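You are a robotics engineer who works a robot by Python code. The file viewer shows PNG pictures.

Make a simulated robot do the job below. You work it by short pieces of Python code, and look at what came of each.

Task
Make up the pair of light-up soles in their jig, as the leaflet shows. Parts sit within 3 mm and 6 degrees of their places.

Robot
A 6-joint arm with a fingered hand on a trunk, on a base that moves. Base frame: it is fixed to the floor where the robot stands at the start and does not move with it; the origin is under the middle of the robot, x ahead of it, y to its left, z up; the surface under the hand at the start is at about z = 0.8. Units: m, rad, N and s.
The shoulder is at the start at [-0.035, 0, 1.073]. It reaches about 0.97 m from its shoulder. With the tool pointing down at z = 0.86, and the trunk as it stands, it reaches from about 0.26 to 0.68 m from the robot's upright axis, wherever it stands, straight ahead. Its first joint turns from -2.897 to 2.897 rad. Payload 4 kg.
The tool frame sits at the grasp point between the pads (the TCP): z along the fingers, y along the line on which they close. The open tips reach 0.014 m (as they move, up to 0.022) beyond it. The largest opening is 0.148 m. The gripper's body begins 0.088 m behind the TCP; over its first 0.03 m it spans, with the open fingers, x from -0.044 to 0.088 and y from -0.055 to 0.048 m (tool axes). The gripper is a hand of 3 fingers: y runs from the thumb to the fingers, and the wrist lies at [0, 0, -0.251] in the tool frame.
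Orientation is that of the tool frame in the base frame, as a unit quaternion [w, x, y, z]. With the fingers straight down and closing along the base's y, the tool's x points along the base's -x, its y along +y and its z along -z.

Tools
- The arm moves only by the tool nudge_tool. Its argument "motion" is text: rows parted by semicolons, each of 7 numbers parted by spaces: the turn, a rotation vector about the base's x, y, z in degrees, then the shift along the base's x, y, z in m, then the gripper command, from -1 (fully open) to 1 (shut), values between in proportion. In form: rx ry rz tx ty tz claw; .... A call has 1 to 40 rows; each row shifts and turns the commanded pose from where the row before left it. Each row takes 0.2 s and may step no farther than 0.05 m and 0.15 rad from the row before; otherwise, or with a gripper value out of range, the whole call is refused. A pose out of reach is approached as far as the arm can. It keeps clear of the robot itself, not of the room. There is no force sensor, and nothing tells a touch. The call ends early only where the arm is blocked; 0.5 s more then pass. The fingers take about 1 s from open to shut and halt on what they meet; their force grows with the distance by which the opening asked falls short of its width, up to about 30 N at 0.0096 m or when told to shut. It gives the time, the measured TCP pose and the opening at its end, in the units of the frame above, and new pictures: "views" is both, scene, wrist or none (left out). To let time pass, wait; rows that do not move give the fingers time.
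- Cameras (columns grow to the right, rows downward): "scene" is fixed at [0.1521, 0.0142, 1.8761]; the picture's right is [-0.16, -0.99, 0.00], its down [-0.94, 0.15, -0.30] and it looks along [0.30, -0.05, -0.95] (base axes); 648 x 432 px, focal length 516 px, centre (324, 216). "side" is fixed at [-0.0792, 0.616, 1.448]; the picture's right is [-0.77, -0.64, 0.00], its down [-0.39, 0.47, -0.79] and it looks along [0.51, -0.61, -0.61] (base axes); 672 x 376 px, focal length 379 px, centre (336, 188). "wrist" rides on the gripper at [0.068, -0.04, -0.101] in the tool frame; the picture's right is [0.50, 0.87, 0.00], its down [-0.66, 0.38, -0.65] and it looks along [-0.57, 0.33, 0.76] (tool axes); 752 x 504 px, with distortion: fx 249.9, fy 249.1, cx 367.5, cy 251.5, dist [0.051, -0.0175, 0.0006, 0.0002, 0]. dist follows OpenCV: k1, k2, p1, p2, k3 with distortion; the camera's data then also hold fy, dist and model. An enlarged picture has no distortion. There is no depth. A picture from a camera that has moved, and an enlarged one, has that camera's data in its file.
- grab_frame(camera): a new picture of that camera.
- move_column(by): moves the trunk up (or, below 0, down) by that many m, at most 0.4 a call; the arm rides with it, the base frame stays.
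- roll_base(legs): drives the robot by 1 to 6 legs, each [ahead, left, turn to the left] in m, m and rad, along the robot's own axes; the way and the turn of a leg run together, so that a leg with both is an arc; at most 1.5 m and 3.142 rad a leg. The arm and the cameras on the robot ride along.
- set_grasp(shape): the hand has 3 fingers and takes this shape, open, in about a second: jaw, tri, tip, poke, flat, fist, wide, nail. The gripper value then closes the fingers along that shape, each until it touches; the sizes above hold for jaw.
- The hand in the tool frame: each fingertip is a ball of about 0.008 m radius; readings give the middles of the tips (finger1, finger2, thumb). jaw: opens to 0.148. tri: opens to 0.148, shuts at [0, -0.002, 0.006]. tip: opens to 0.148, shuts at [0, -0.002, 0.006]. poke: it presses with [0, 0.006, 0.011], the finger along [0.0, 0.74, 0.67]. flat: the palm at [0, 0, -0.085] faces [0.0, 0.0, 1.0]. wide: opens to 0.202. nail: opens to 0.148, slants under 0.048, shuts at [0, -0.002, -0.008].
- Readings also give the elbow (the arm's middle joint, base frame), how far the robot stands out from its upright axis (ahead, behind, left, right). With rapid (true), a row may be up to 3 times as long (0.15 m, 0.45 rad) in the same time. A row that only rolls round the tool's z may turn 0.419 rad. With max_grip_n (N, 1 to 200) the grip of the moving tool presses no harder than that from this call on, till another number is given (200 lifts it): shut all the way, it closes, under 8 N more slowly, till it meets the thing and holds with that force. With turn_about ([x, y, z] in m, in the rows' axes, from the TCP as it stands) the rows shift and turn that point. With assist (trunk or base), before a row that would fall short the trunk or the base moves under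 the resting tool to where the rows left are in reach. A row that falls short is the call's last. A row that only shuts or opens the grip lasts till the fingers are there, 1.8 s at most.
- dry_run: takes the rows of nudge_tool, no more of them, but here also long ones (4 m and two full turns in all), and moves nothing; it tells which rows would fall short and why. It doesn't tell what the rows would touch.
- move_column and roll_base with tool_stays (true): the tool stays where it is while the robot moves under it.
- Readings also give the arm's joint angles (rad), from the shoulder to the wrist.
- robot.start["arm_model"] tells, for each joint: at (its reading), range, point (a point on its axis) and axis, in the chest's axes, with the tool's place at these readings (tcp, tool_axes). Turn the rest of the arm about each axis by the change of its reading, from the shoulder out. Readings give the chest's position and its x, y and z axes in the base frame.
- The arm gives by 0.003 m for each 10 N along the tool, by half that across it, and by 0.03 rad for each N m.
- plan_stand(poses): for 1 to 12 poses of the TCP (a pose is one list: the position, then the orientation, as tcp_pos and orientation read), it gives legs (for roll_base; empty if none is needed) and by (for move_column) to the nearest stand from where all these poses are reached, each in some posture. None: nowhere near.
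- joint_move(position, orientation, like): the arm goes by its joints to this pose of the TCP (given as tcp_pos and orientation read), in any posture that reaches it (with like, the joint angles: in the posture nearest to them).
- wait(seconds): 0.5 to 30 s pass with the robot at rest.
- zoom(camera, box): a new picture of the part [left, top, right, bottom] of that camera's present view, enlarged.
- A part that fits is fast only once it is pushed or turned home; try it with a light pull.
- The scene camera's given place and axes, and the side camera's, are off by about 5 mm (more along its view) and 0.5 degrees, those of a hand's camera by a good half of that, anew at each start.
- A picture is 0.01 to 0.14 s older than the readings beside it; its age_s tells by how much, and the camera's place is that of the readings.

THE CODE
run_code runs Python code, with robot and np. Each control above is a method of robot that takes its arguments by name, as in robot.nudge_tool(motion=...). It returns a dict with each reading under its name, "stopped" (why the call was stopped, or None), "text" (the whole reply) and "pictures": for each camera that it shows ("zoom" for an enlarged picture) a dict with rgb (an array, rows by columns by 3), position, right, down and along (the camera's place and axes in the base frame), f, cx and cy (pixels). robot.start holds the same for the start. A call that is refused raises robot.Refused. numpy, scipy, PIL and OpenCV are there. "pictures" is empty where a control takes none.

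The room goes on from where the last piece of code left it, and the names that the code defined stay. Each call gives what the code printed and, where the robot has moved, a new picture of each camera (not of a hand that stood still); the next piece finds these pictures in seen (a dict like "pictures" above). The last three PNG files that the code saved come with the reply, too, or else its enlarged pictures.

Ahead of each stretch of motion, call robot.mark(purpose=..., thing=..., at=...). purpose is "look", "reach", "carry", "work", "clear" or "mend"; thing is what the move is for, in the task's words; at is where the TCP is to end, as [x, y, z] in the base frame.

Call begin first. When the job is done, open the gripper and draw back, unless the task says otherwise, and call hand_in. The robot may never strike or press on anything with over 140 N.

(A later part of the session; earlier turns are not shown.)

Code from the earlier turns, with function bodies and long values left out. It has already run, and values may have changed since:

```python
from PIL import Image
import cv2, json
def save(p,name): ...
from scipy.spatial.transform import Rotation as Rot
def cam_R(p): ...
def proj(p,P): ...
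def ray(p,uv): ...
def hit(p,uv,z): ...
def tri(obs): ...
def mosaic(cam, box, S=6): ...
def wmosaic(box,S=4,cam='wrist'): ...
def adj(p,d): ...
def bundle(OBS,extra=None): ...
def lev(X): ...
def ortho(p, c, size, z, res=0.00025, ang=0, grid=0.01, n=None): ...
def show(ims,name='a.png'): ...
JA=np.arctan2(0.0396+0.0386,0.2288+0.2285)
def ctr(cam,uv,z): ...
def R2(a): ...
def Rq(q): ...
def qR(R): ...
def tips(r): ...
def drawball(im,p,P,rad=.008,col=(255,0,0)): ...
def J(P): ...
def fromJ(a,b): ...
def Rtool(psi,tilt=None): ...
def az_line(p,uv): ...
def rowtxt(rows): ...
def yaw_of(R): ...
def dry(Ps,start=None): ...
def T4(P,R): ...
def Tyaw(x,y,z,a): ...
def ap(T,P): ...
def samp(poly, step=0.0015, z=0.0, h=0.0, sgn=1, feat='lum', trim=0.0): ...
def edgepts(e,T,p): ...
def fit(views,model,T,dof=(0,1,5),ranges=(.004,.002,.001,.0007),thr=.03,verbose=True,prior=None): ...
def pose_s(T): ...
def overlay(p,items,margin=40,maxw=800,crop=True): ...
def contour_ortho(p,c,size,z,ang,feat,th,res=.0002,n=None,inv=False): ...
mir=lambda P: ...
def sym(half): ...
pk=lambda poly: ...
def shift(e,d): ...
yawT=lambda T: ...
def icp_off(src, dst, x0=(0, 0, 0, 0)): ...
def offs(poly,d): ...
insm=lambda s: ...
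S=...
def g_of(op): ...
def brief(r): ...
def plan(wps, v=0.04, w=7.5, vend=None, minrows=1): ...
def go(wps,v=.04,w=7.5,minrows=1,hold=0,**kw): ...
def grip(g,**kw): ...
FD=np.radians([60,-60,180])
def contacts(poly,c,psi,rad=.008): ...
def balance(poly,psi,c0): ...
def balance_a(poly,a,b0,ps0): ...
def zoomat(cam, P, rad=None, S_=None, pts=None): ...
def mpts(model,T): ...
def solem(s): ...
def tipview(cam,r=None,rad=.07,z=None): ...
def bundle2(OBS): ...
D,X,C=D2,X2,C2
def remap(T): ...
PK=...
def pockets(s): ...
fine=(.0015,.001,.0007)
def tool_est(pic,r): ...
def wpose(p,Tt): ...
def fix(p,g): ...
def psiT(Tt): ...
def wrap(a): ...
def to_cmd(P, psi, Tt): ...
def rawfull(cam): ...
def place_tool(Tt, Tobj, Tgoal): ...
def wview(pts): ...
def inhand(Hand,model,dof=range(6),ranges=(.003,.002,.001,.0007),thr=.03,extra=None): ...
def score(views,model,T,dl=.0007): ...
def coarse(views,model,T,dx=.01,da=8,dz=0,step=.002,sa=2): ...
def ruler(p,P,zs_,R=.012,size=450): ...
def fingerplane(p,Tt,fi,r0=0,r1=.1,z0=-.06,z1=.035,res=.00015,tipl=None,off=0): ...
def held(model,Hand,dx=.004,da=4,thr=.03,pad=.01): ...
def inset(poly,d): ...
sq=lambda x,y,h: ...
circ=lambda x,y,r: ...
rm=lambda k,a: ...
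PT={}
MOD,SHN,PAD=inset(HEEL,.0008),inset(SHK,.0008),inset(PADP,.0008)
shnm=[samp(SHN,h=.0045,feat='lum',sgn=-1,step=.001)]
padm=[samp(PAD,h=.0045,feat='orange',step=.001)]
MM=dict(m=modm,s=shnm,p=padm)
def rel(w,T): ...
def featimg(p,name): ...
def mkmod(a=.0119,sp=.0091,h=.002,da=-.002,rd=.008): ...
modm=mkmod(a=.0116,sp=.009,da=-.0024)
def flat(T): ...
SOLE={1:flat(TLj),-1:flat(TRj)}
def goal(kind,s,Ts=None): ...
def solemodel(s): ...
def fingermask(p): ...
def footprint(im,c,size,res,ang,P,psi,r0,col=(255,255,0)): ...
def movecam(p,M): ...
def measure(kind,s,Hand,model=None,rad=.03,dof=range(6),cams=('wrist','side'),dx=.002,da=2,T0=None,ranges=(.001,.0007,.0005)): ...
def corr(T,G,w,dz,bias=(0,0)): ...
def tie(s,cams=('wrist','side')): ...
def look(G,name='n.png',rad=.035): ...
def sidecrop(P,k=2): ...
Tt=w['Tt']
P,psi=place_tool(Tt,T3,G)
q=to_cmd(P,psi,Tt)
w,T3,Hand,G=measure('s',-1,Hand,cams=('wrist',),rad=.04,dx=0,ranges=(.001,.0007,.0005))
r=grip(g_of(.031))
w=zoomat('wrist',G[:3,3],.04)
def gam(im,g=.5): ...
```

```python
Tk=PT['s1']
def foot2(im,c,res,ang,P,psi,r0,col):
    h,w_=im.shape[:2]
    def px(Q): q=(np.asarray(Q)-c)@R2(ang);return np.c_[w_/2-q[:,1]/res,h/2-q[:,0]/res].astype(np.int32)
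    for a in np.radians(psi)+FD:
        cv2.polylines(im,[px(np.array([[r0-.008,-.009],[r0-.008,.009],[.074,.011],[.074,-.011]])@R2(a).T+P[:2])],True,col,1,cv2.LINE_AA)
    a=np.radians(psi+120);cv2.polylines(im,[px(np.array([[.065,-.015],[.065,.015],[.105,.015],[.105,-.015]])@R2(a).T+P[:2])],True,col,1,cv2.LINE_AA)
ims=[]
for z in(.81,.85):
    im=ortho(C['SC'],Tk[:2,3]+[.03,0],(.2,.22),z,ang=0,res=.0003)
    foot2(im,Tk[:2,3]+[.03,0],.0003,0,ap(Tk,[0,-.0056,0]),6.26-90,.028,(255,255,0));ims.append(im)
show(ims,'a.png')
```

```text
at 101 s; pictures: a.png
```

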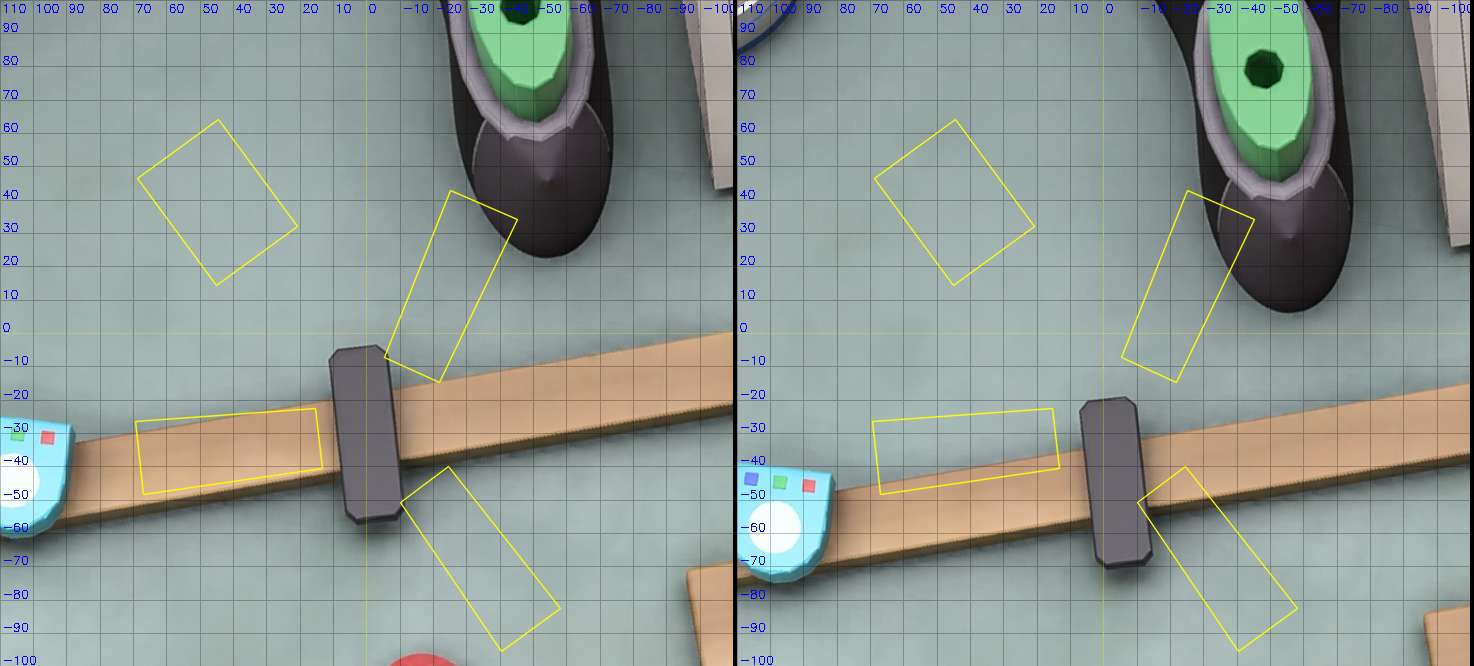

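```python
P=ap(Tk,[0,.0056,0]);psi=np.degrees(yawT(Tk))+90
robot.mark(purpose='reach',thing='shank',at=[P[0],P[1],.81])
off=np.array([-.001,-.0008,.0015])
r=go([dict(d=[0,0,.022],v=.018),dict(p=[.46,-.03,.885],psi=5,g=g_of(.041)),dict(p=[P[0]-.012,P[1]-.006,.862],psi=psi),dict(p=[P[0],P[1],.83]+off,v=.015)],v=.04,w=8.3,hold=1)
w=zoomat('wrist',Tk[:3,3],.045);T0=coarse([w],shnm,Tk,dx=.004,da=2,dz=.002);T1=fit([w],shnm,T0,dof=(0,1,2,5),ranges=fine,thr=.05);rel(w,T1);print(pose_s(Tk))
i1=overlay(w,[(shnm,T1,(255,0,0))],crop=False)
assert np.linalg.norm(T1[:3,3]-Tk[:3,3])<.005
P=ap(T1,[0,.0056,0]);P[2]=T1[2,3]-.0018;q=to_cmd(P,np.degrees(yawT(T1))+90,w['Tt'])
r=go([dict(p=q['p']+[0,0,.011],psi=q['psi'],v=.007),dict(q,v=.004)],hold=1)
w=zoomat('wrist',T1[:3,3],.04);T0=coarse([w],shnm,T1,dx=.002,da=0,dz=.002,step=.001);T2=fit([w],shnm,T0,dof=(0,1,2,5),ranges=fine,thr=.05);Hand=rel(w,T2)
show([i1,overlay(w,[(shnm,T2,(255,0,0))],crop=False),sidecrop(T2[:3,3])],'c.png')
```

```text
t=108.6 tcp=[0.544  0.1186 0.8295] psi=96.42 ztilt=[-0.23 -0.01] open=0.0400 stopped=None | cmd=[0.5436 0.1177 0.8315] psi=96.26
  tips [[0.0249, 0.0138, -0.0077], [-0.0236, 0.0135, -0.0083], [-0.0012, -0.0273, -0.0076]] j [-0.164, 0.496, 0.0, 1.881, -0.049, 0.6, -1.48] chest [0.0357, 0.0396, 1.078]
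fit n=132 med|r|=0.07mm inl=0.86 p=[0.5446 0.1141 0.8108] yaw=6.20 tilt=(0.0,0.0)
  in tool mm [-0.56 -4.47 18.52] | tool [0.5436 0.1185 0.8294] psi 96.47 | meas-cmd [ 0.   0.8 -2.1]
p=[0.5452 0.1129 0.8105] yaw=6.26 tilt=(0.0,0.0)
t=110.3 tcp=[0.5444 0.1197 0.8099] psi=95.96 ztilt=[-0.11 -0.01] open=0.0405 stopped=None | cmd=[0.544  0.1189 0.8112] psi=96.00
  tips [[0.0249, 0.0138, -0.0077], [-0.0236, 0.0135, -0.0083], [0.0001, -0.0286, -0.0086]] j [-0.166, 0.538, 0.0, 1.88, -0.054, 0.559, -1.464] chest [0.0356, 0.0396, 1.078]
fit n=131 med|r|=0.07mm inl=0.87 p=[0.5454 0.1132 0.8107] yaw=6.11 tilt=(0.0,0.0)
  in tool mm [-0.33 -5.96 -1.5 ] | tool [0.5444 0.119  0.8092] psi 95.90 | meas-cmd [ 0.4  0.1 -2. ]
at 110 s; pictures: scene, wrist, side
```

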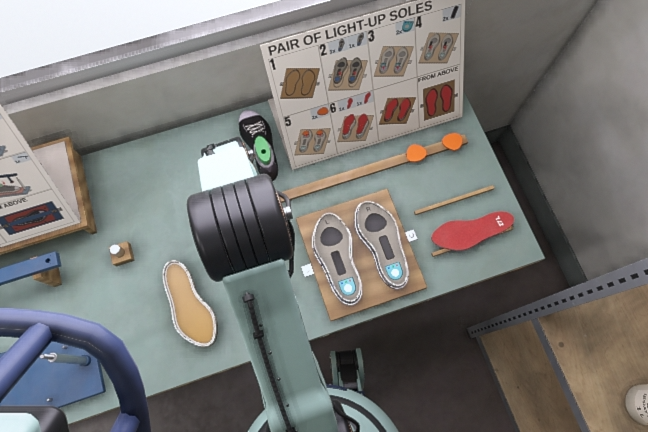

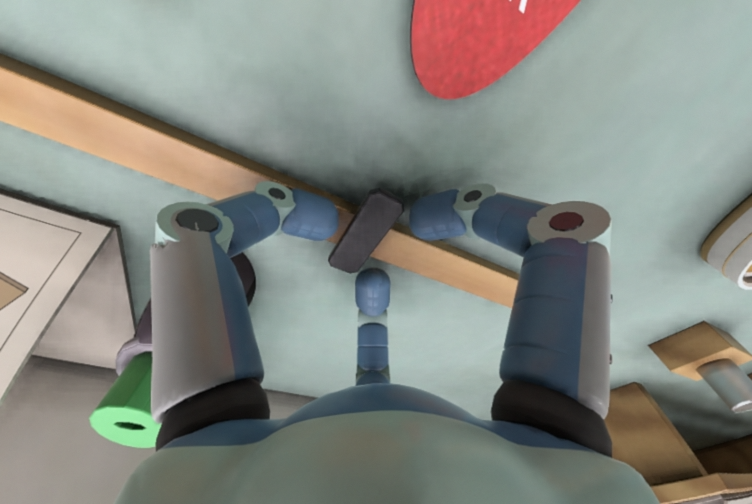

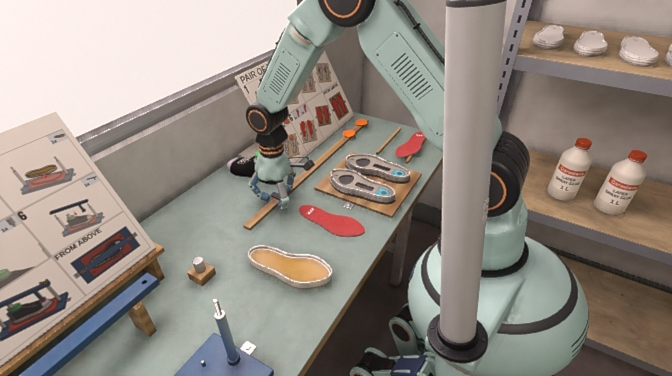

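```python
r=grip(1,max_grip_n=5)
robot.mark(purpose='carry',thing='shank',at=[.387,-.05,.83])
r=go([dict(d=[-.001,0,.024])],v=.008)
def multi(w,model,T0,rolls=(0,12,24,-12,-24),dx=.003,da=4,axis=0,ranges=(.002,.001,.0007,.0005)):
    best=None
    for ro in rolls:
        v=np.zeros(3);v[axis]=np.radians(ro);T=T0@T4([0,0,0],Rot.from_rotvec(v).as_matrix())
        T=coarse([w],model,T,dx=dx,da=da,step=.0015);T=fit([w],model,T,dof=range(6),ranges=ranges,thr=.05,verbose=False);s=score([w],model,T,.0003)
        print('   roll',ro,'score %.2f'%s,pose_s(T))
        if best is None or s>best[0]:best=(s,T)
    return best[1]
Tt=rawfull('wrist')['Tt'];w=zoomat('wrist',(Tt@Hand)[:3,3],.04);T3=multi(w,shnm,Tt@Hand);Hand=rel(w,T3)
zs=zoomat('side',T3[:3,3],.03)
show([gam(overlay(w,[(shnm,T3,(255,0,0))],crop=False),.7),overlay(zs,[(shnm,T3,(255,0,0))],margin=60,maxw=700)],'a.png')
```

```text
t=111.6 tcp=[0.544  0.1201 0.8101] psi=95.96 ztilt=[-0.23 -0.01] open=0.0254 stopped=None | cmd=[0.544  0.1189 0.8112] psi=96.00
  tips [[0.0147, 0.0089, -0.0075], [-0.0193, 0.0111, -0.0075], [-0.0001, -0.022, -0.0093]] j [-0.168, 0.538, 0.0, 1.88, -0.054, 0.559, -1.464] chest [0.0355, 0.0397, 1.078]
t=113.1 tcp=[0.5425 0.1209 0.8328] psi=95.96 ztilt=[-0.11 -0.01] open=0.0195 stopped=None | cmd=[0.543  0.1189 0.8352] psi=96.00
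  tips [[0.0111, 0.0082, -0.01], [-0.013, 0.0081, -0.0111], [-0.001, -0.0206, -0.0083]] j [-0.169, 0.489, 0.0, 1.885, -0.051, 0.604, -1.466] chest [0.0355, 0.0396, 1.078]
   roll 0 score 9.64 p=[0.5446 0.1127 0.8346] yaw=5.89 tilt=(3.6,-24.8)
   roll 12 score 9.48 p=[0.5454 0.1129 0.8347] yaw=6.63 tilt=(5.6,-23.7)
   roll 24 score 9.64 p=[0.5446 0.1127 0.8346] yaw=5.89 tilt=(3.6,-24.8)
   roll -12 score 9.65 p=[0.5446 0.1127 0.8346] yaw=5.90 tilt=(3.6,-24.8)
   roll -24 score 9.48 p=[0.5445 0.1127 0.8348] yaw=5.96 tilt=(3.7,-24.4)
  in tool mm [-0.88 -7.62 -2.13] | tool [0.5429 0.1202 0.8325] psi 95.92 | meas-cmd [-0.1  1.3 -2.7]
at 113 s; pictures: scene, wrist, side, a.png
```

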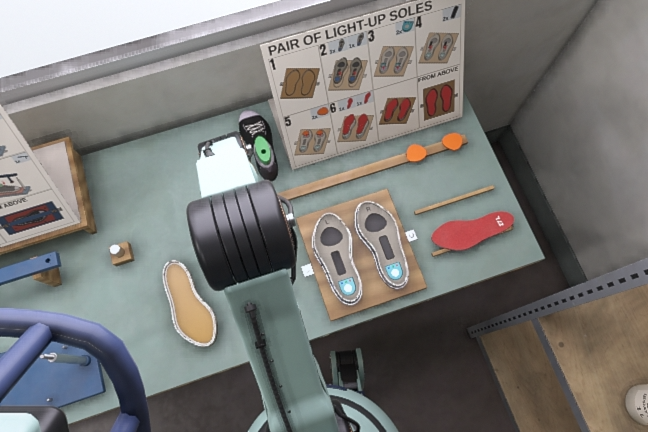

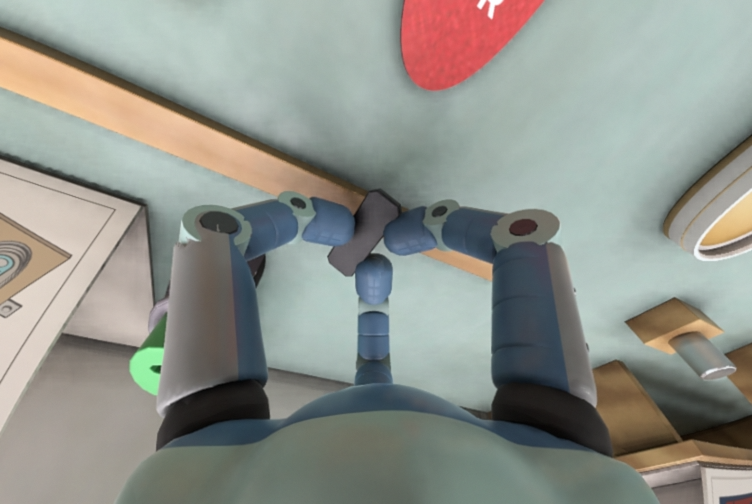

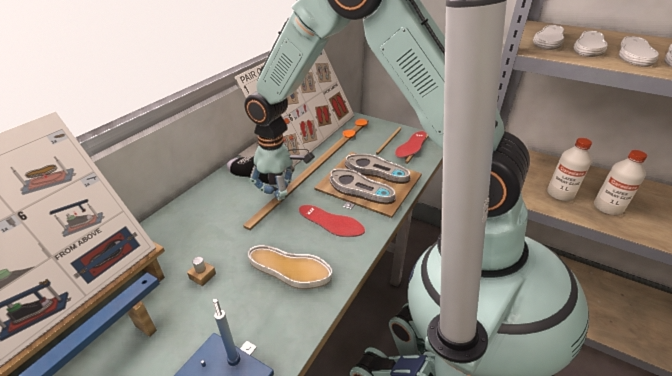

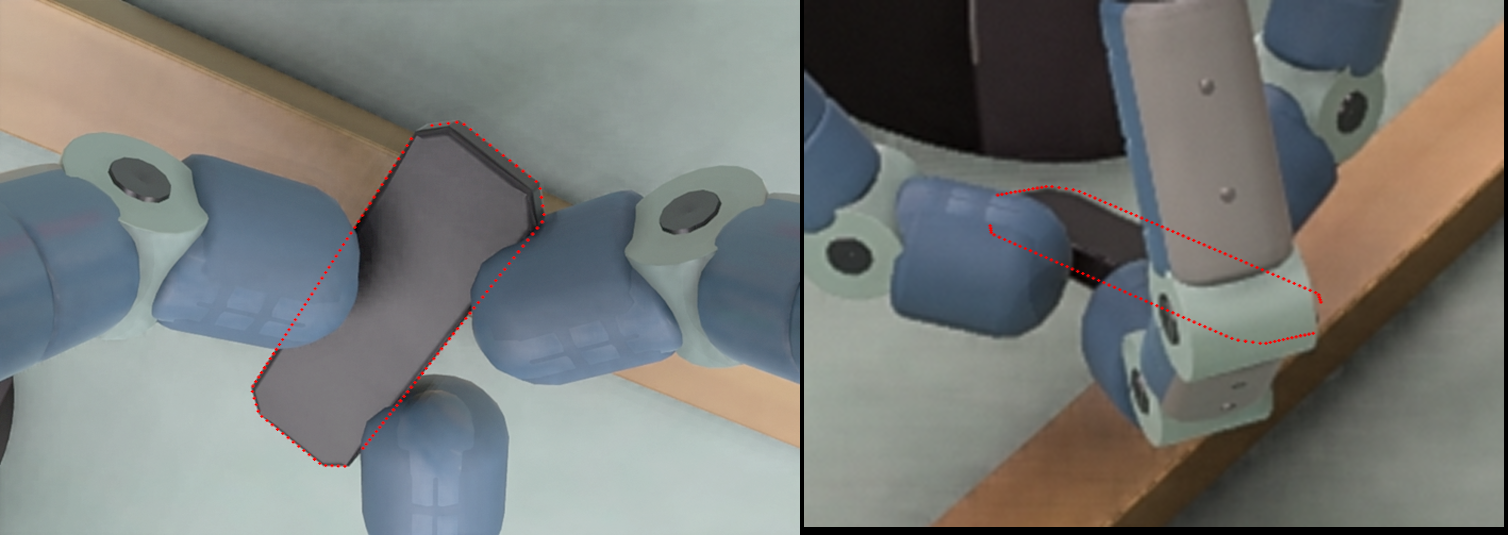

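```python
def xform(e,T): e=dict(e);e['P']=ap(T,e['P']);e['N']=e['N']@T[:3,:3].T;return e
MSEAT={1:Tyaw(PK['m'](1)[0]+.00035,.00007,-.00025,np.radians(.44)),-1:Tyaw(PK['m'](1)[0]+.00043,.00017,-.0001,np.radians(-.1))}
def tiemodel(s): return pockets(s)[1:]+[xform(e,MSEAT[s]) for e in modm[1:]]
def tie(s,cams=('wrist','side')):
    out={}
    for c in cams:
        if c!='wrist': out[c]=(np.eye(4),None,None);continue
        z=zoomat(c,None,pts=mpts(pockets(s),SOLE[s]))
        Ts=fit([z],tiemodel(s),SOLE[s],dof=(0,1,2,5),ranges=(.003,.0015,.001,.0007),verbose=False)
        print('  sole by',c,pose_s(Ts));out[c]=(SOLE[s]@np.linalg.inv(Ts),z,Ts)
    return out
G=goal('s',1);Tt=w['Tt'];P,psi=place_tool(Tt,T3,G@Tyaw(0,-.002,0,0));P[2]=.841;q=to_cmd(P,psi,Tt);print(P,psi);Hand0=Hand
robot.mark(purpose='carry',thing='shank',at=[P[0],P[1],.83])
r=go([dict(p=[.48,.05,.85]),dict(p=q['p']+[.01,.01,.006],psi=q['psi']),dict(q,v=.012)],v=.025,hold=1)
w,T3,Hand,G=measure('s',1,Hand,cams=('wrist',),rad=.04,dx=.003,da=4,ranges=(.002,.001,.0007,.0005))
```

```text
[ 0.3866 -0.0524  0.841 ] 99.6643852552314
t=116.0 tcp=[ 0.3867 -0.0526  0.841 ] psi=99.87 ztilt=[0.11 0.01] open=0.0194 stopped=None | cmd=[ 0.3867 -0.0537  0.8437] psi=99.74
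  tips [[0.0111, 0.0082, -0.01], [-0.013, 0.0081, -0.0111], [-0.001, -0.0206, -0.0083]] j [0.288, 0.236, 0.0, 2.393, 0.143, 0.353, -2.162] chest [0.0357, 0.0396, 1.078]
  sole by wrist p=[ 0.3986 -0.0572  0.8225] yaw=9.39 tilt=(0.0,0.0)
fit n=84 med|r|=0.06mm inl=0.94 p=[ 0.3901 -0.0605  0.842 ] yaw=10.49 tilt=(6.6,-24.5)
  wrist: part in pocket frame mm [ 1.25 -2.95 20.83] yaw 0.85 tilt [  2.5 -24.5]
  in tool mm [-2.04 -7.55 -1.76] | tool [ 0.3868 -0.0534  0.8403] psi 100.12 | meas-cmd [ 0.1  0.3 -3.4]
at 116 s; pictures: scene, wrist, side, m.png
```

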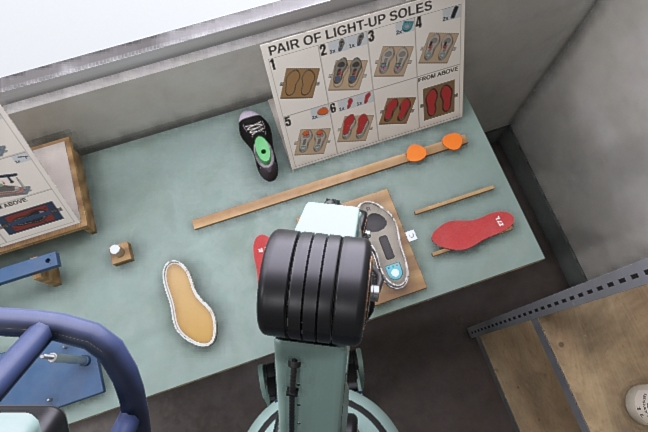

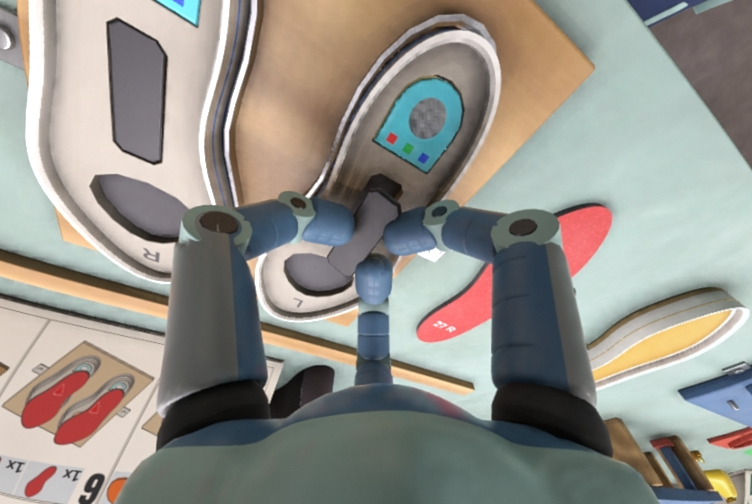

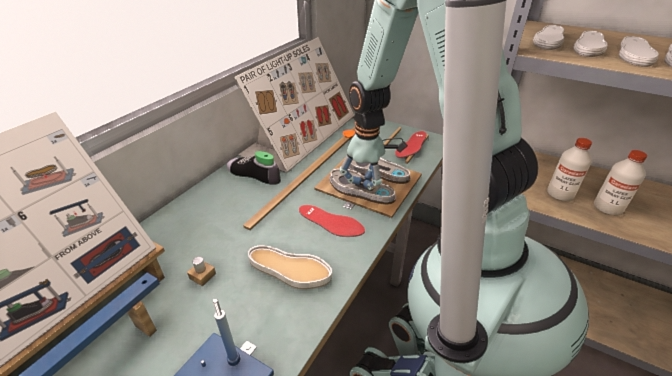

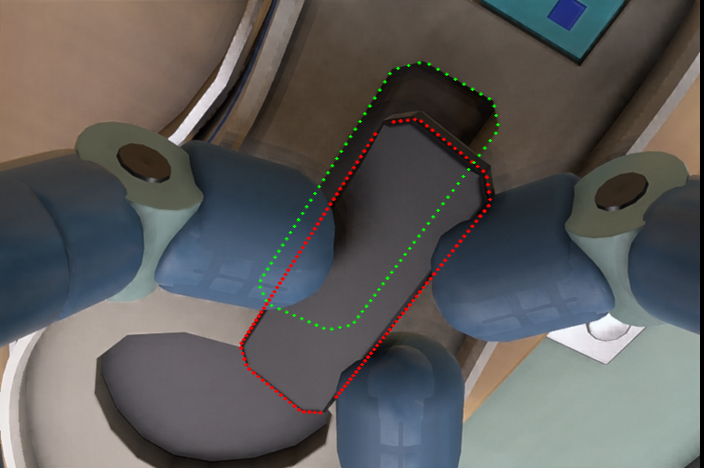

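```python
T3=w['Tt']@Hand0;E=np.linalg.inv(G)@T3;print(E[:3,3]*1000,np.degrees(yawT(E)),np.degrees(E[:2,2]))
Image.fromarray(gam(overlay(w,[(shnm,T3,(255,0,0))],margin=40,maxw=800),.6)).save('a.png')
```

```text
[ 0.0959 -3.0328 21.205 ] 0.4594730267491277 [  1.1469 -24.3109]
at 116 s; pictures: a.png
```

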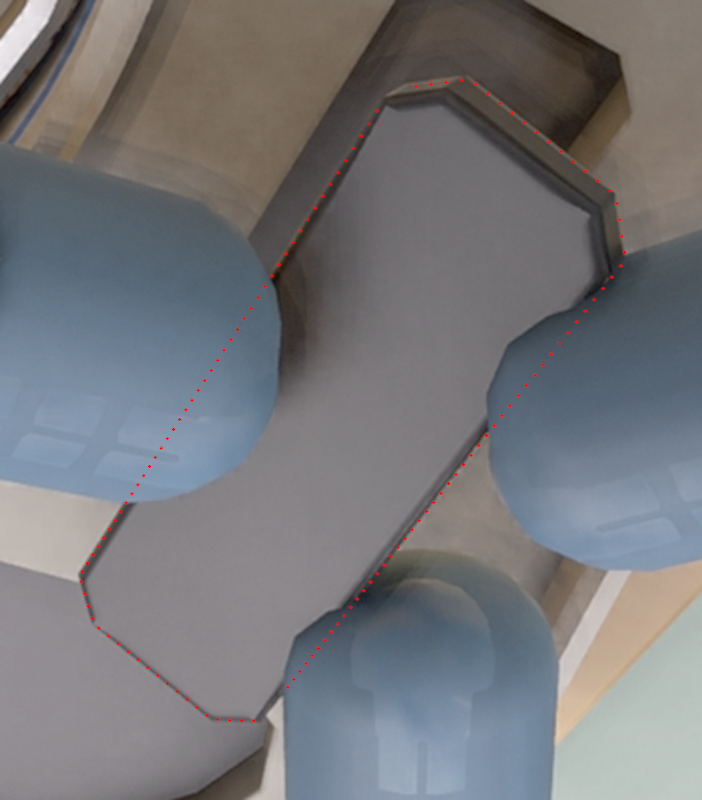

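```python
r=go([corr(T3,G,w,.8298-w['Tt'][2,3],bias=(0,-.0019))],v=.003,hold=1)
def byhand(kind,s,Hand,model=None,rad=.04):
    t=tie(s,('wrist',));M,z,_=t['wrist'];w=movecam(zoomat('wrist',(z['Tt']@Hand)[:3,3],rad),M);T=w['Tt']@Hand;G=goal(kind,s);E=np.linalg.inv(G)@T
    print('  part in pocket frame mm',np.round(E[:3,3]*1000,2),'yaw %.2f'%np.degrees(yawT(E)),'tilt',np.round(np.degrees(E[:2,2]),1),'tool',w['Tt'][:3,3])
    return w,T,G,E,gam(overlay(w,[(model or MM[kind],T,(255,0,0))],margin=60,maxw=700),.6)
w,T3,G,E,i1=byhand('s',1,Hand0)
ims=[i1]
if abs(E[0,3])<.0006 and -.0029<E[1,3]<-.0014:
    robot.mark(purpose='clear',thing='shank',at=list(S['p']+[0,0,.03]))
    r=grip(g_of(.031));ims+=[gam(zoomat('wrist',G[:3,3],.04)['rgb']),gam(sidecrop(G[:3,3]),.7)]
show(ims,'a.png')
```

```text
t=117.5 tcp=[ 0.3886 -0.0515  0.8313] psi=99.40 ztilt=[0.11 0.01] open=0.0194 stopped=None | cmd=[ 0.3865 -0.0526  0.8332] psi=99.28
  tips [[0.0111, 0.0082, -0.01], [-0.013, 0.0081, -0.0111], [-0.001, -0.0206, -0.0083]] j [0.283, 0.264, 0.0, 2.395, 0.152, 0.323, -2.157] chest [0.0357, 0.0396, 1.078]
  sole by wrist p=[ 0.4005 -0.0568  0.8226] yaw=9.42 tilt=(0.0,0.0)
  part in pocket frame mm [ 0.2  -2.24 11.58] yaw -0.04 tilt [  1.  -24.3] tool [ 0.3868 -0.0526  0.8306]
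t=118.5 tcp=[ 0.3886 -0.0515  0.8314] psi=99.40 ztilt=[0.11 0.01] open=0.0296 stopped=None | cmd=[ 0.3865 -0.0526  0.8332] psi=99.28
  tips [[0.0213, 0.0117, -0.0072], [-0.0207, 0.0119, -0.0077], [-0.0006, -0.0239, -0.0079]] j [0.283, 0.262, 0.0, 2.395, 0.152, 0.323, -2.157] chest [0.0356, 0.0397, 1.078]
at 119 s; pictures: scene, wrist, side
```

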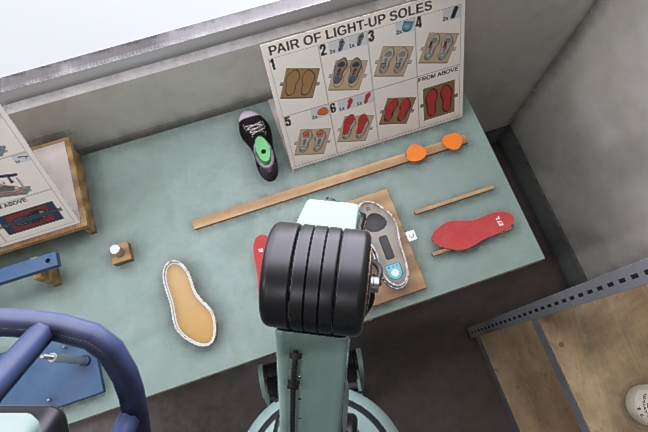

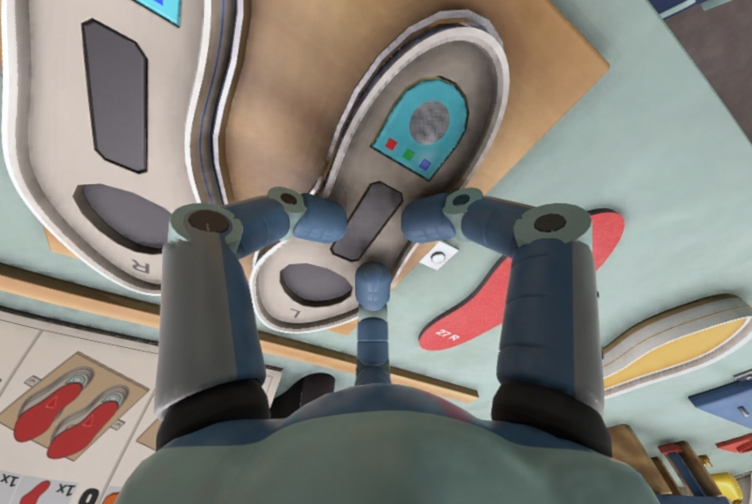

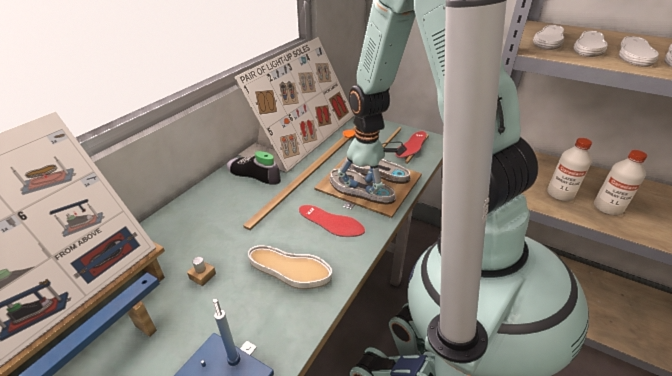

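View /workdir/runs/start0/a.png

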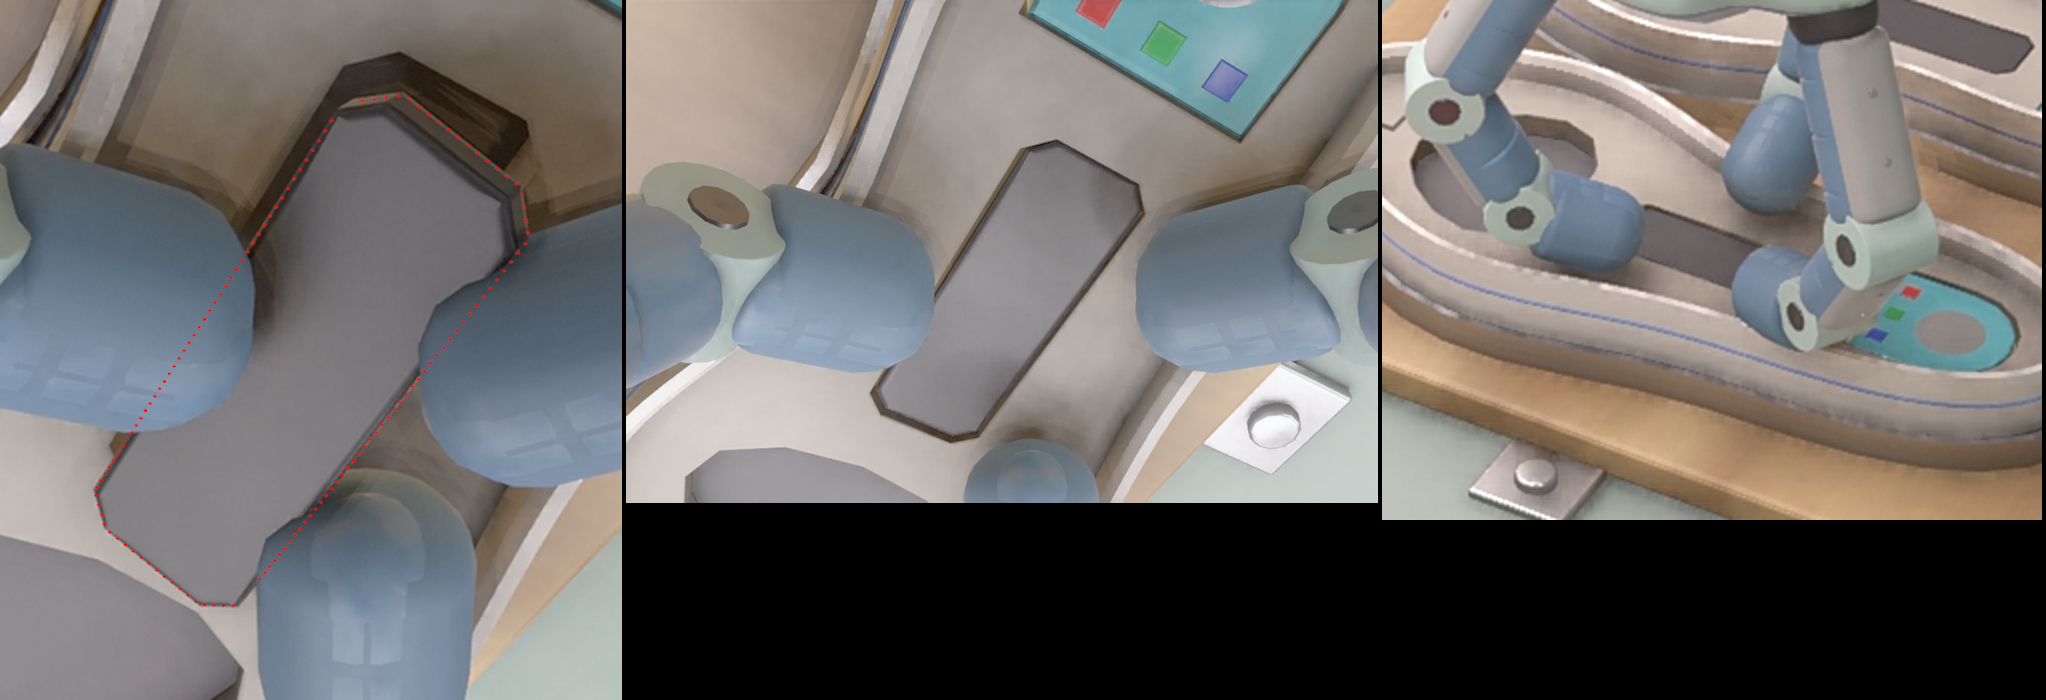

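```python
for ps in(60,0,30,90,45,15):
    c,k=balance(PAD,np.radians(ps),[0,0]);print(ps,'dirs',(ps+np.degrees(FD))%360,c*1000,k[:,0]*1000,k[:,1])
ims=[]
for key in('p1','p2'):
    Tk=PT[key];im=ortho(C['SC'],Tk[:2,3],(.2,.16),.806,ang=JA,res=.0003)
    for ps,col in((60,(255,255,0)),(0,(0,255,0))):
        c,k=balance(PAD,np.radians(ps),[0,0]);foot2(im,Tk[:2,3],.0003,JA,ap(Tk,[*c,0]),np.degrees(yawT(Tk))+ps,.032,col)
    ims.append(im)
show(ims,'b.png')
```

```text
60 dirs [120.   0. 240.] [-2.5677  0.    ] [31.2185 31.2185 31.2185] [ 11.2144  -1.0261 -11.2144]
0 dirs [ 60. 300. 180.] [-0.3735  0.    ] [28.3031 28.3031 28.3031] [-4.7115  4.7115  1.0679]
30 dirs [ 90. 330. 210.] [-0.9674  1.4886] [29.6087 29.6087 29.6087] [-15.1538  -8.152  -21.0958]
90 dirs [150.  30. 270.] [-0.9674 -1.4886] [29.6087 29.6087 29.6087] [21.0958  8.152  15.1538]
45 dirs [105. 345. 225.] [-1.8792  1.3805] [30.2196 30.2196 30.2196] [  2.3711   0.5253 -11.7535]
15 dirs [ 75. 315. 195.] [-0.1201  1.1172] [28.626 28.626 28.626] [-6.4985  7.1884 -5.1297]
at 119 s; pictures: b.png
```

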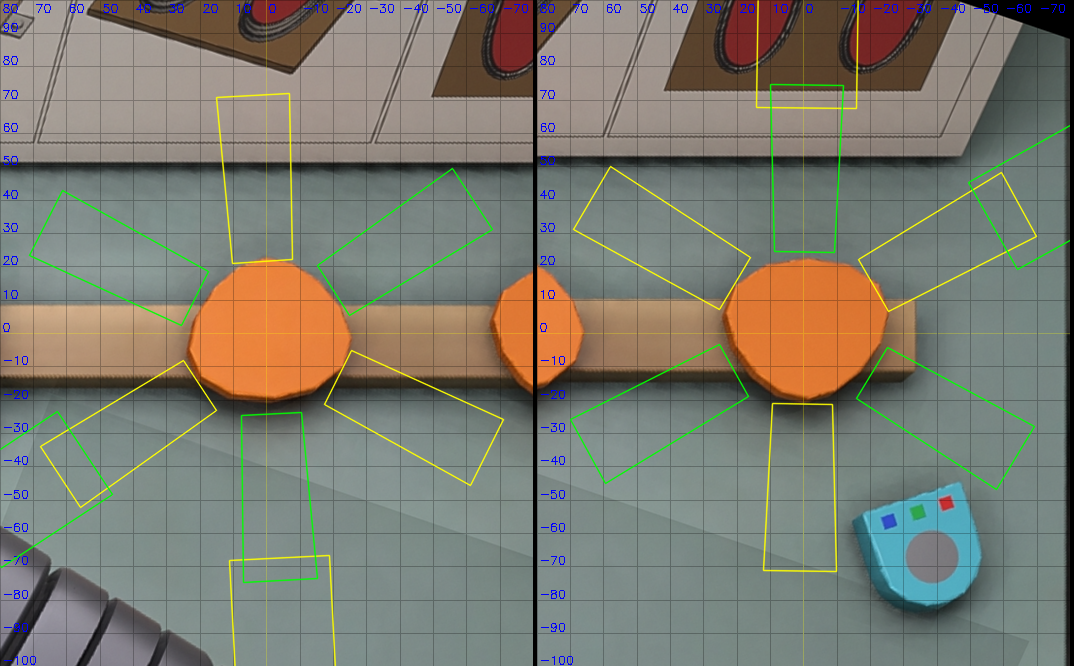

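```python
print('leaflet top',[J(tri([(rawfull('scene'),np.array([260,43.5])),(rawfull('side'),np.array([235,72.]))])[0]),tri([(rawfull('scene'),np.array([260,43.5])),(rawfull('side'),np.array([235,72.]))])],'bottom',J(X['lfL']),X['lfL'][2],'p2',J(PT['p2'][:3,3]))
cp,k=balance(PAD,0.,[0,0])
Tk=PT['p1'];P=ap(Tk,[*cp,0]);psi=np.degrees(yawT(Tk))
robot.mark(purpose='reach',thing='pad',at=[P[0],P[1],.811])
off=np.array([-.0015,.001,.0025])
r=go([dict(d=[0,0,.02],v=.018),dict(p=[.49,-.16,.875],psi=55,g=g_of(.0475)),dict(p=[P[0]-.014,P[1]+.01,.85],psi=psi),dict(p=[P[0],P[1],.83]+off,v=.015)],v=.04,w=8,hold=1)
w=zoomat('wrist',Tk[:3,3],.045);T0=coarse([w],padm,Tk,dx=.004,da=2,dz=.002);T1=fit([w],padm,T0,dof=(0,1,2,5),ranges=fine,thr=.05);rel(w,T1);print(pose_s(Tk))
Image.fromarray(overlay(w,[(padm,T1,(0,0,255))],crop=False,maxw=1100)).save('c.png')
```

```text
leaflet top [array([0.3762, 0.08  ]), (array([0.765 , 0.0336, 1.075 ]), [array([-0.24, -0.25]), array([0.22, 0.1 ])])] bottom [0.2311 0.0784] 0.8012600933577124 p2 [ 0.1757 -0.2921]
t=122.6 tcp=[ 0.6159 -0.2741  0.8305] psi=12.91 ztilt=[-0.2  0.3] open=0.0481 stopped=None | cmd=[ 0.6147 -0.2757  0.8325] psi=12.96
  tips [[0.0278, 0.0158, -0.0082], [-0.0272, 0.0157, -0.008], [-0.0003, -0.0322, -0.0076]] j [0.527, 0.831, 0.0, 1.21, 0.105, 0.963, -0.808] chest [0.0357, 0.0396, 1.078]
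fit n=136 med|r|=0.06mm inl=1.00 p=[ 0.616  -0.2741  0.8118] yaw=12.85 tilt=(0.0,0.0)
  in tool mm [ 0.48  0.33 18.74] | tool [ 0.6159 -0.2747  0.8306] psi 12.99 | meas-cmd [ 1.2  1.  -1.9]
p=[ 0.6165 -0.2767  0.8099] yaw=12.96 tilt=(0.0,0.0)
at 123 s; pictures: scene, wrist, side, c.png
```

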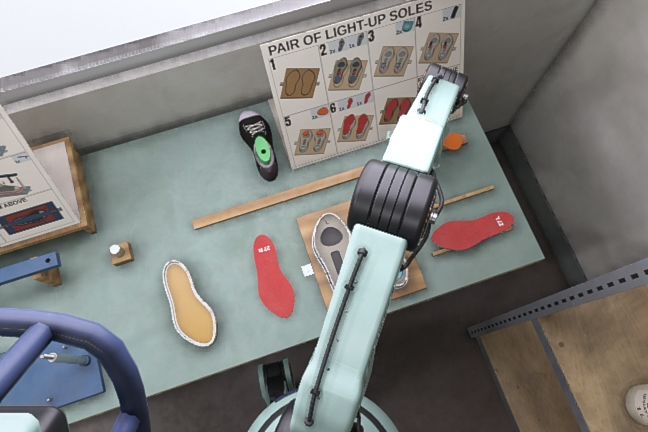

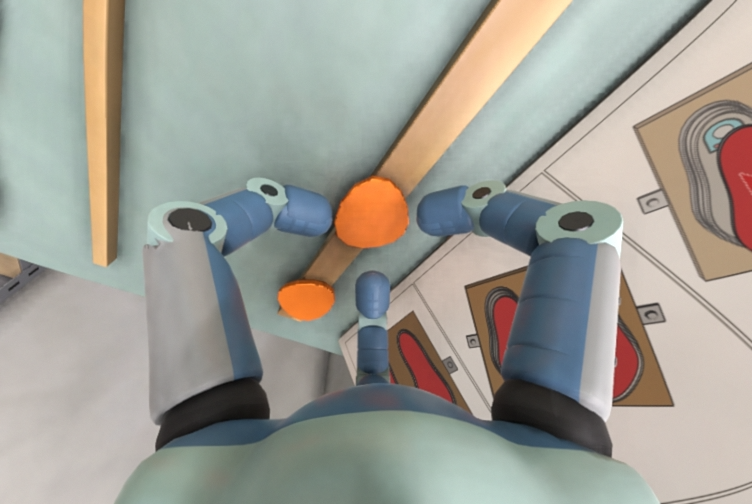

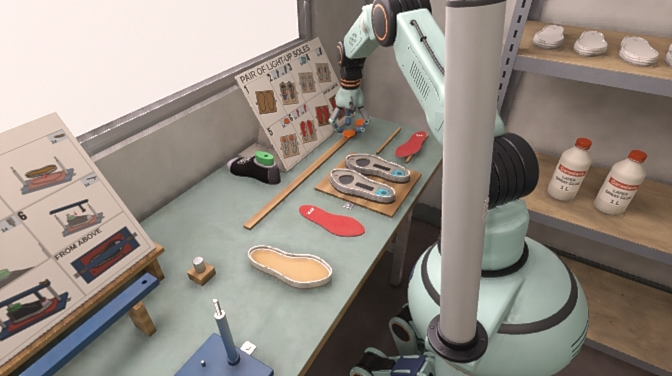

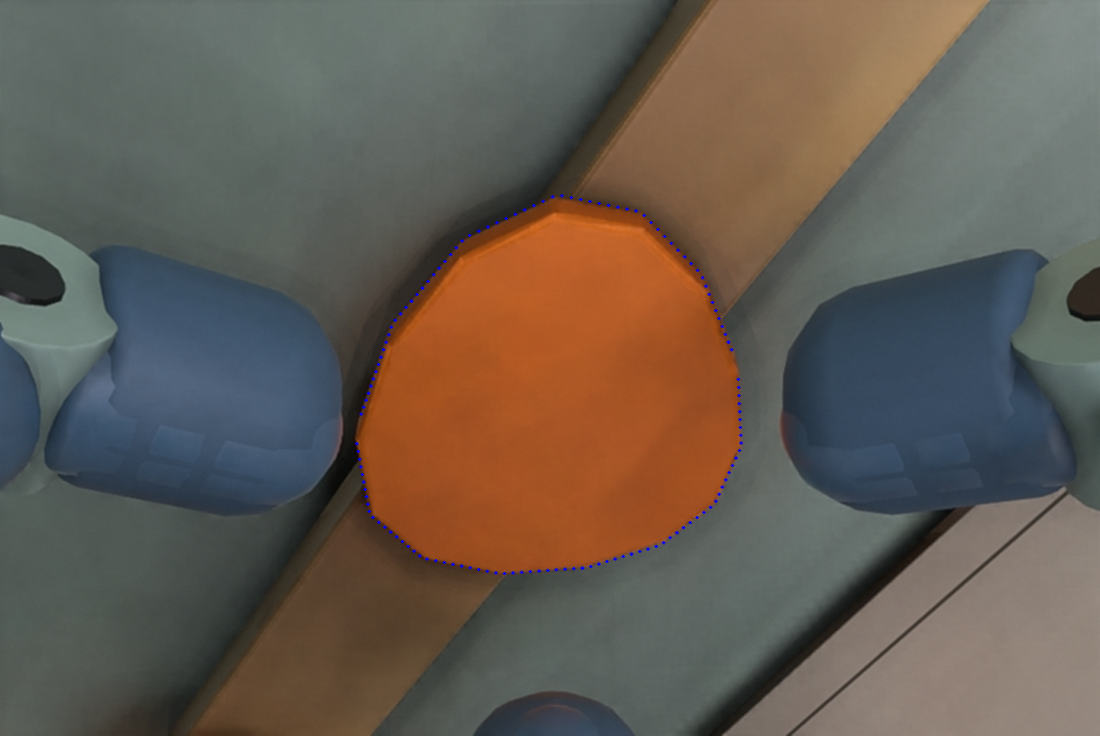

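```python
P=ap(T1,[*cp,0]);P[2]=T1[2,3]-.0002;q=to_cmd(P,np.degrees(yawT(T1)),w['Tt'])
r=go([dict(p=q['p']+[0,0,.010],psi=q['psi'],v=.007),dict(q,v=.004)],hold=1)
w=zoomat('wrist',T1[:3,3],.04);T2=fit([w],padm,T1,dof=(0,1,2,5),ranges=(.003,.0015,.001,.0007),thr=.05);Hand=rel(w,T2)
assert np.abs(Hand[:2,3]).max()<.0025 and abs(Hand[2,3])<.0013
r=grip(1,max_grip_n=5)
w,T3,Hand=held(padm,Hand,dx=.003,da=6,thr=.05,pad=.015);rel(w,T3);i1=overlay(w,[(padm,T3,(0,0,255))],crop=False)
robot.mark(purpose='carry',thing='pad',at=[.448,-.052,.83])
r=go([dict(d=[-.001,0,.024])],v=.008)
w,T3,Hand=held(padm,Hand,dx=.002,da=4,thr=.05,pad=.015);rel(w,T3)
show([i1,overlay(w,[(padm,T3,(0,0,255))],crop=False),sidecrop(T3[:3,3])],'d.png')
```

```text
t=124.1 tcp=[ 0.6144 -0.2745  0.8136] psi=12.91 ztilt=[-0.11  0.23] open=0.0481 stopped=None | cmd=[ 0.6144 -0.2752  0.8136] psi=12.83
  tips [[0.0278, 0.0158, -0.0082], [-0.0272, 0.0157, -0.008], [-0.0003, -0.0322, -0.0076]] j [0.524, 0.857, 0.0, 1.216, 0.106, 0.929, -0.81] chest [0.0357, 0.0396, 1.078]
fit n=136 med|r|=0.07mm inl=1.00 p=[ 0.6157 -0.2743  0.812 ] yaw=13.03 tilt=(0.0,0.0)
  in tool mm [-0.2   1.27  0.26] | tool [ 0.6144 -0.2744  0.8123] psi 13.00 | meas-cmd [-0.   0.8 -1.3]
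t=125.3 tcp=[ 0.6146 -0.2745  0.8139] psi=12.91 ztilt=[-0.11  0.23] open=0.0350 stopped=None | cmd=[ 0.6144 -0.2752  0.8136] psi=12.83
  tips [[0.0231, 0.0128, -0.0078], [-0.0218, 0.012, -0.008], [0.0, -0.0264, -0.0077]] j [0.524, 0.857, 0.0, 1.216, 0.106, 0.929, -0.81] chest [0.0356, 0.0397, 1.078]
fit n=108 med|r|=0.04mm inl=0.94 p=[ 0.6136 -0.2727  0.8125] yaw=12.43 tilt=(1.2,-0.4)
  moved in hand mm [-1.9  2.   0.2] deg [ 0.7  1.1 -0.6]
  in tool mm [ 1.81 -0.6   0.08] | tool [ 0.6146 -0.2744  0.8126] psi 13.01 | meas-cmd [ 0.1  0.9 -1. ]
t=126.8 tcp=[ 0.6146 -0.2743  0.8357] psi=12.91 ztilt=[-0.11  0.23] open=0.0350 stopped=None | cmd=[ 0.6134 -0.2752  0.8376] psi=12.83
  tips [[0.0231, 0.0128, -0.0078], [-0.0218, 0.012, -0.008], [0.0, -0.0264, -0.0077]] j [0.529, 0.82, 0.0, 1.216, 0.105, 0.965, -0.81] chest [0.0356, 0.0396, 1.078]
fit n=109 med|r|=0.04mm inl=0.94 p=[ 0.6141 -0.2733  0.836 ] yaw=12.16 tilt=(1.3,-0.3)
  moved in hand mm [ 0.2 -0.2 -0.2] deg [-0.   0.  -0.2]
  in tool mm [ 1.64 -0.41  0.26] | tool [ 0.6148 -0.2748  0.8362] psi 12.98 | meas-cmd [ 1.4  0.4 -1.3]
at 127 s; pictures: scene, wrist, side
```

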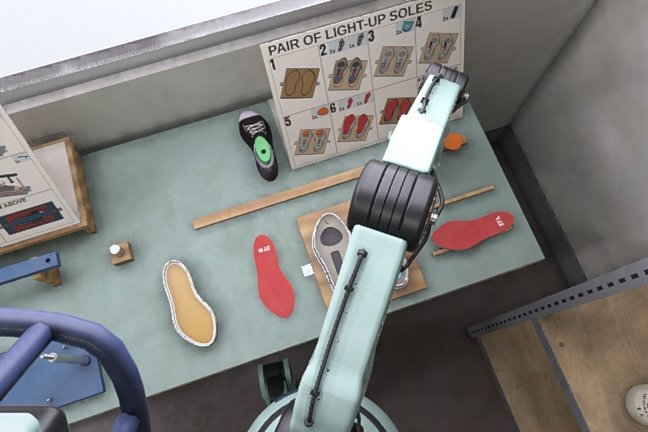

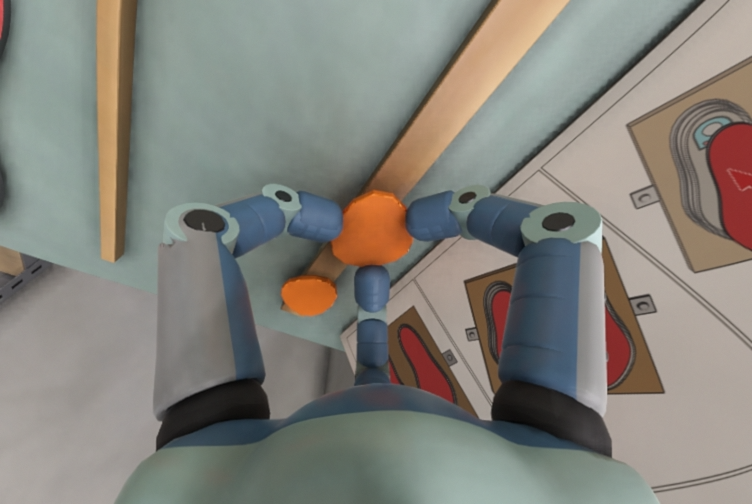

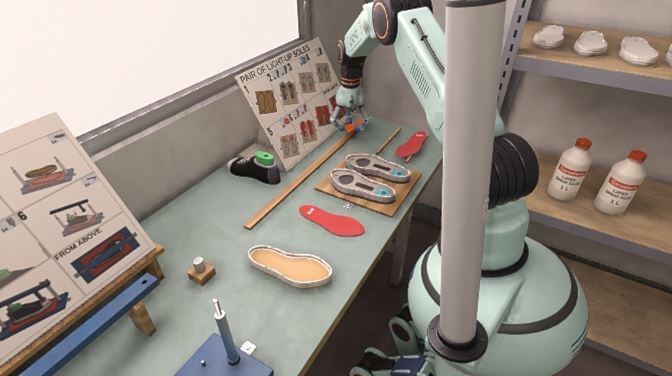

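```python
def tiemodel(s): return pockets(s)[1:]+[xform(e,MSEAT[s]) for e in modm[1:]]
G=goal('p',1);Tt=w['Tt'];P,psi=place_tool(Tt,T3,G);P[2]=.841;q=to_cmd(P,psi,Tt);print(P,psi);Hand0=Hand
robot.mark(purpose='carry',thing='pad',at=[P[0],P[1],.83])
r=go([dict(p=[.55,-.19,.852]),dict(p=q['p']+[.01,-.012,.006],psi=q['psi']),dict(q,v=.012)],v=.025,hold=1)
assert r['opening']>.03
w,T3,Hand,G=measure('p',1,Hand,cams=('wrist','side'),rad=.04,dx=.002,da=2,ranges=(.002,.001,.0007,.0005))
```

```text
[ 0.4489 -0.0532  0.841 ] 10.462446893594775
t=129.9 tcp=[ 0.4498 -0.0534  0.8405] psi=10.46 ztilt=[ 0.25 -0.06] open=0.0350 stopped=None | cmd=[ 0.4476 -0.0536  0.8423] psi=10.31
  tips [[0.0231, 0.0128, -0.0078], [-0.0213, 0.0129, -0.0087], [0.0, -0.0264, -0.0077]] j [0.243, 0.325, 0.0, 2.203, 0.094, 0.447, -0.51] chest [0.0357, 0.0397, 1.078]
  sole by wrist p=[ 0.4002 -0.057   0.8221] yaw=9.51 tilt=(0.0,0.0)
fit n=103 med|r|=0.04mm inl=0.99 p=[ 0.4479 -0.0523  0.8393] yaw=10.68 tilt=(1.4,0.3)
  wrist: part in pocket frame mm [-0.41 -0.62 18.06] yaw 1.04 tilt [1.4 0. ]
fit n=206 med|r|=0.12mm inl=0.94 p=[ 0.4485 -0.0535  0.8373] yaw=10.02 tilt=(-1.8,1.1)
  joint: part in pocket frame mm [-0.02 -1.88 16.14] yaw 0.37 tilt [-1.6  1.4]
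  in tool mm [0.7  0.19 2.1 ] | tool [ 0.4485 -0.0542  0.8394] psi 10.65 | meas-cmd [ 0.9 -0.6 -2.9]
at 130 s; pictures: scene, wrist, side, m.png
```

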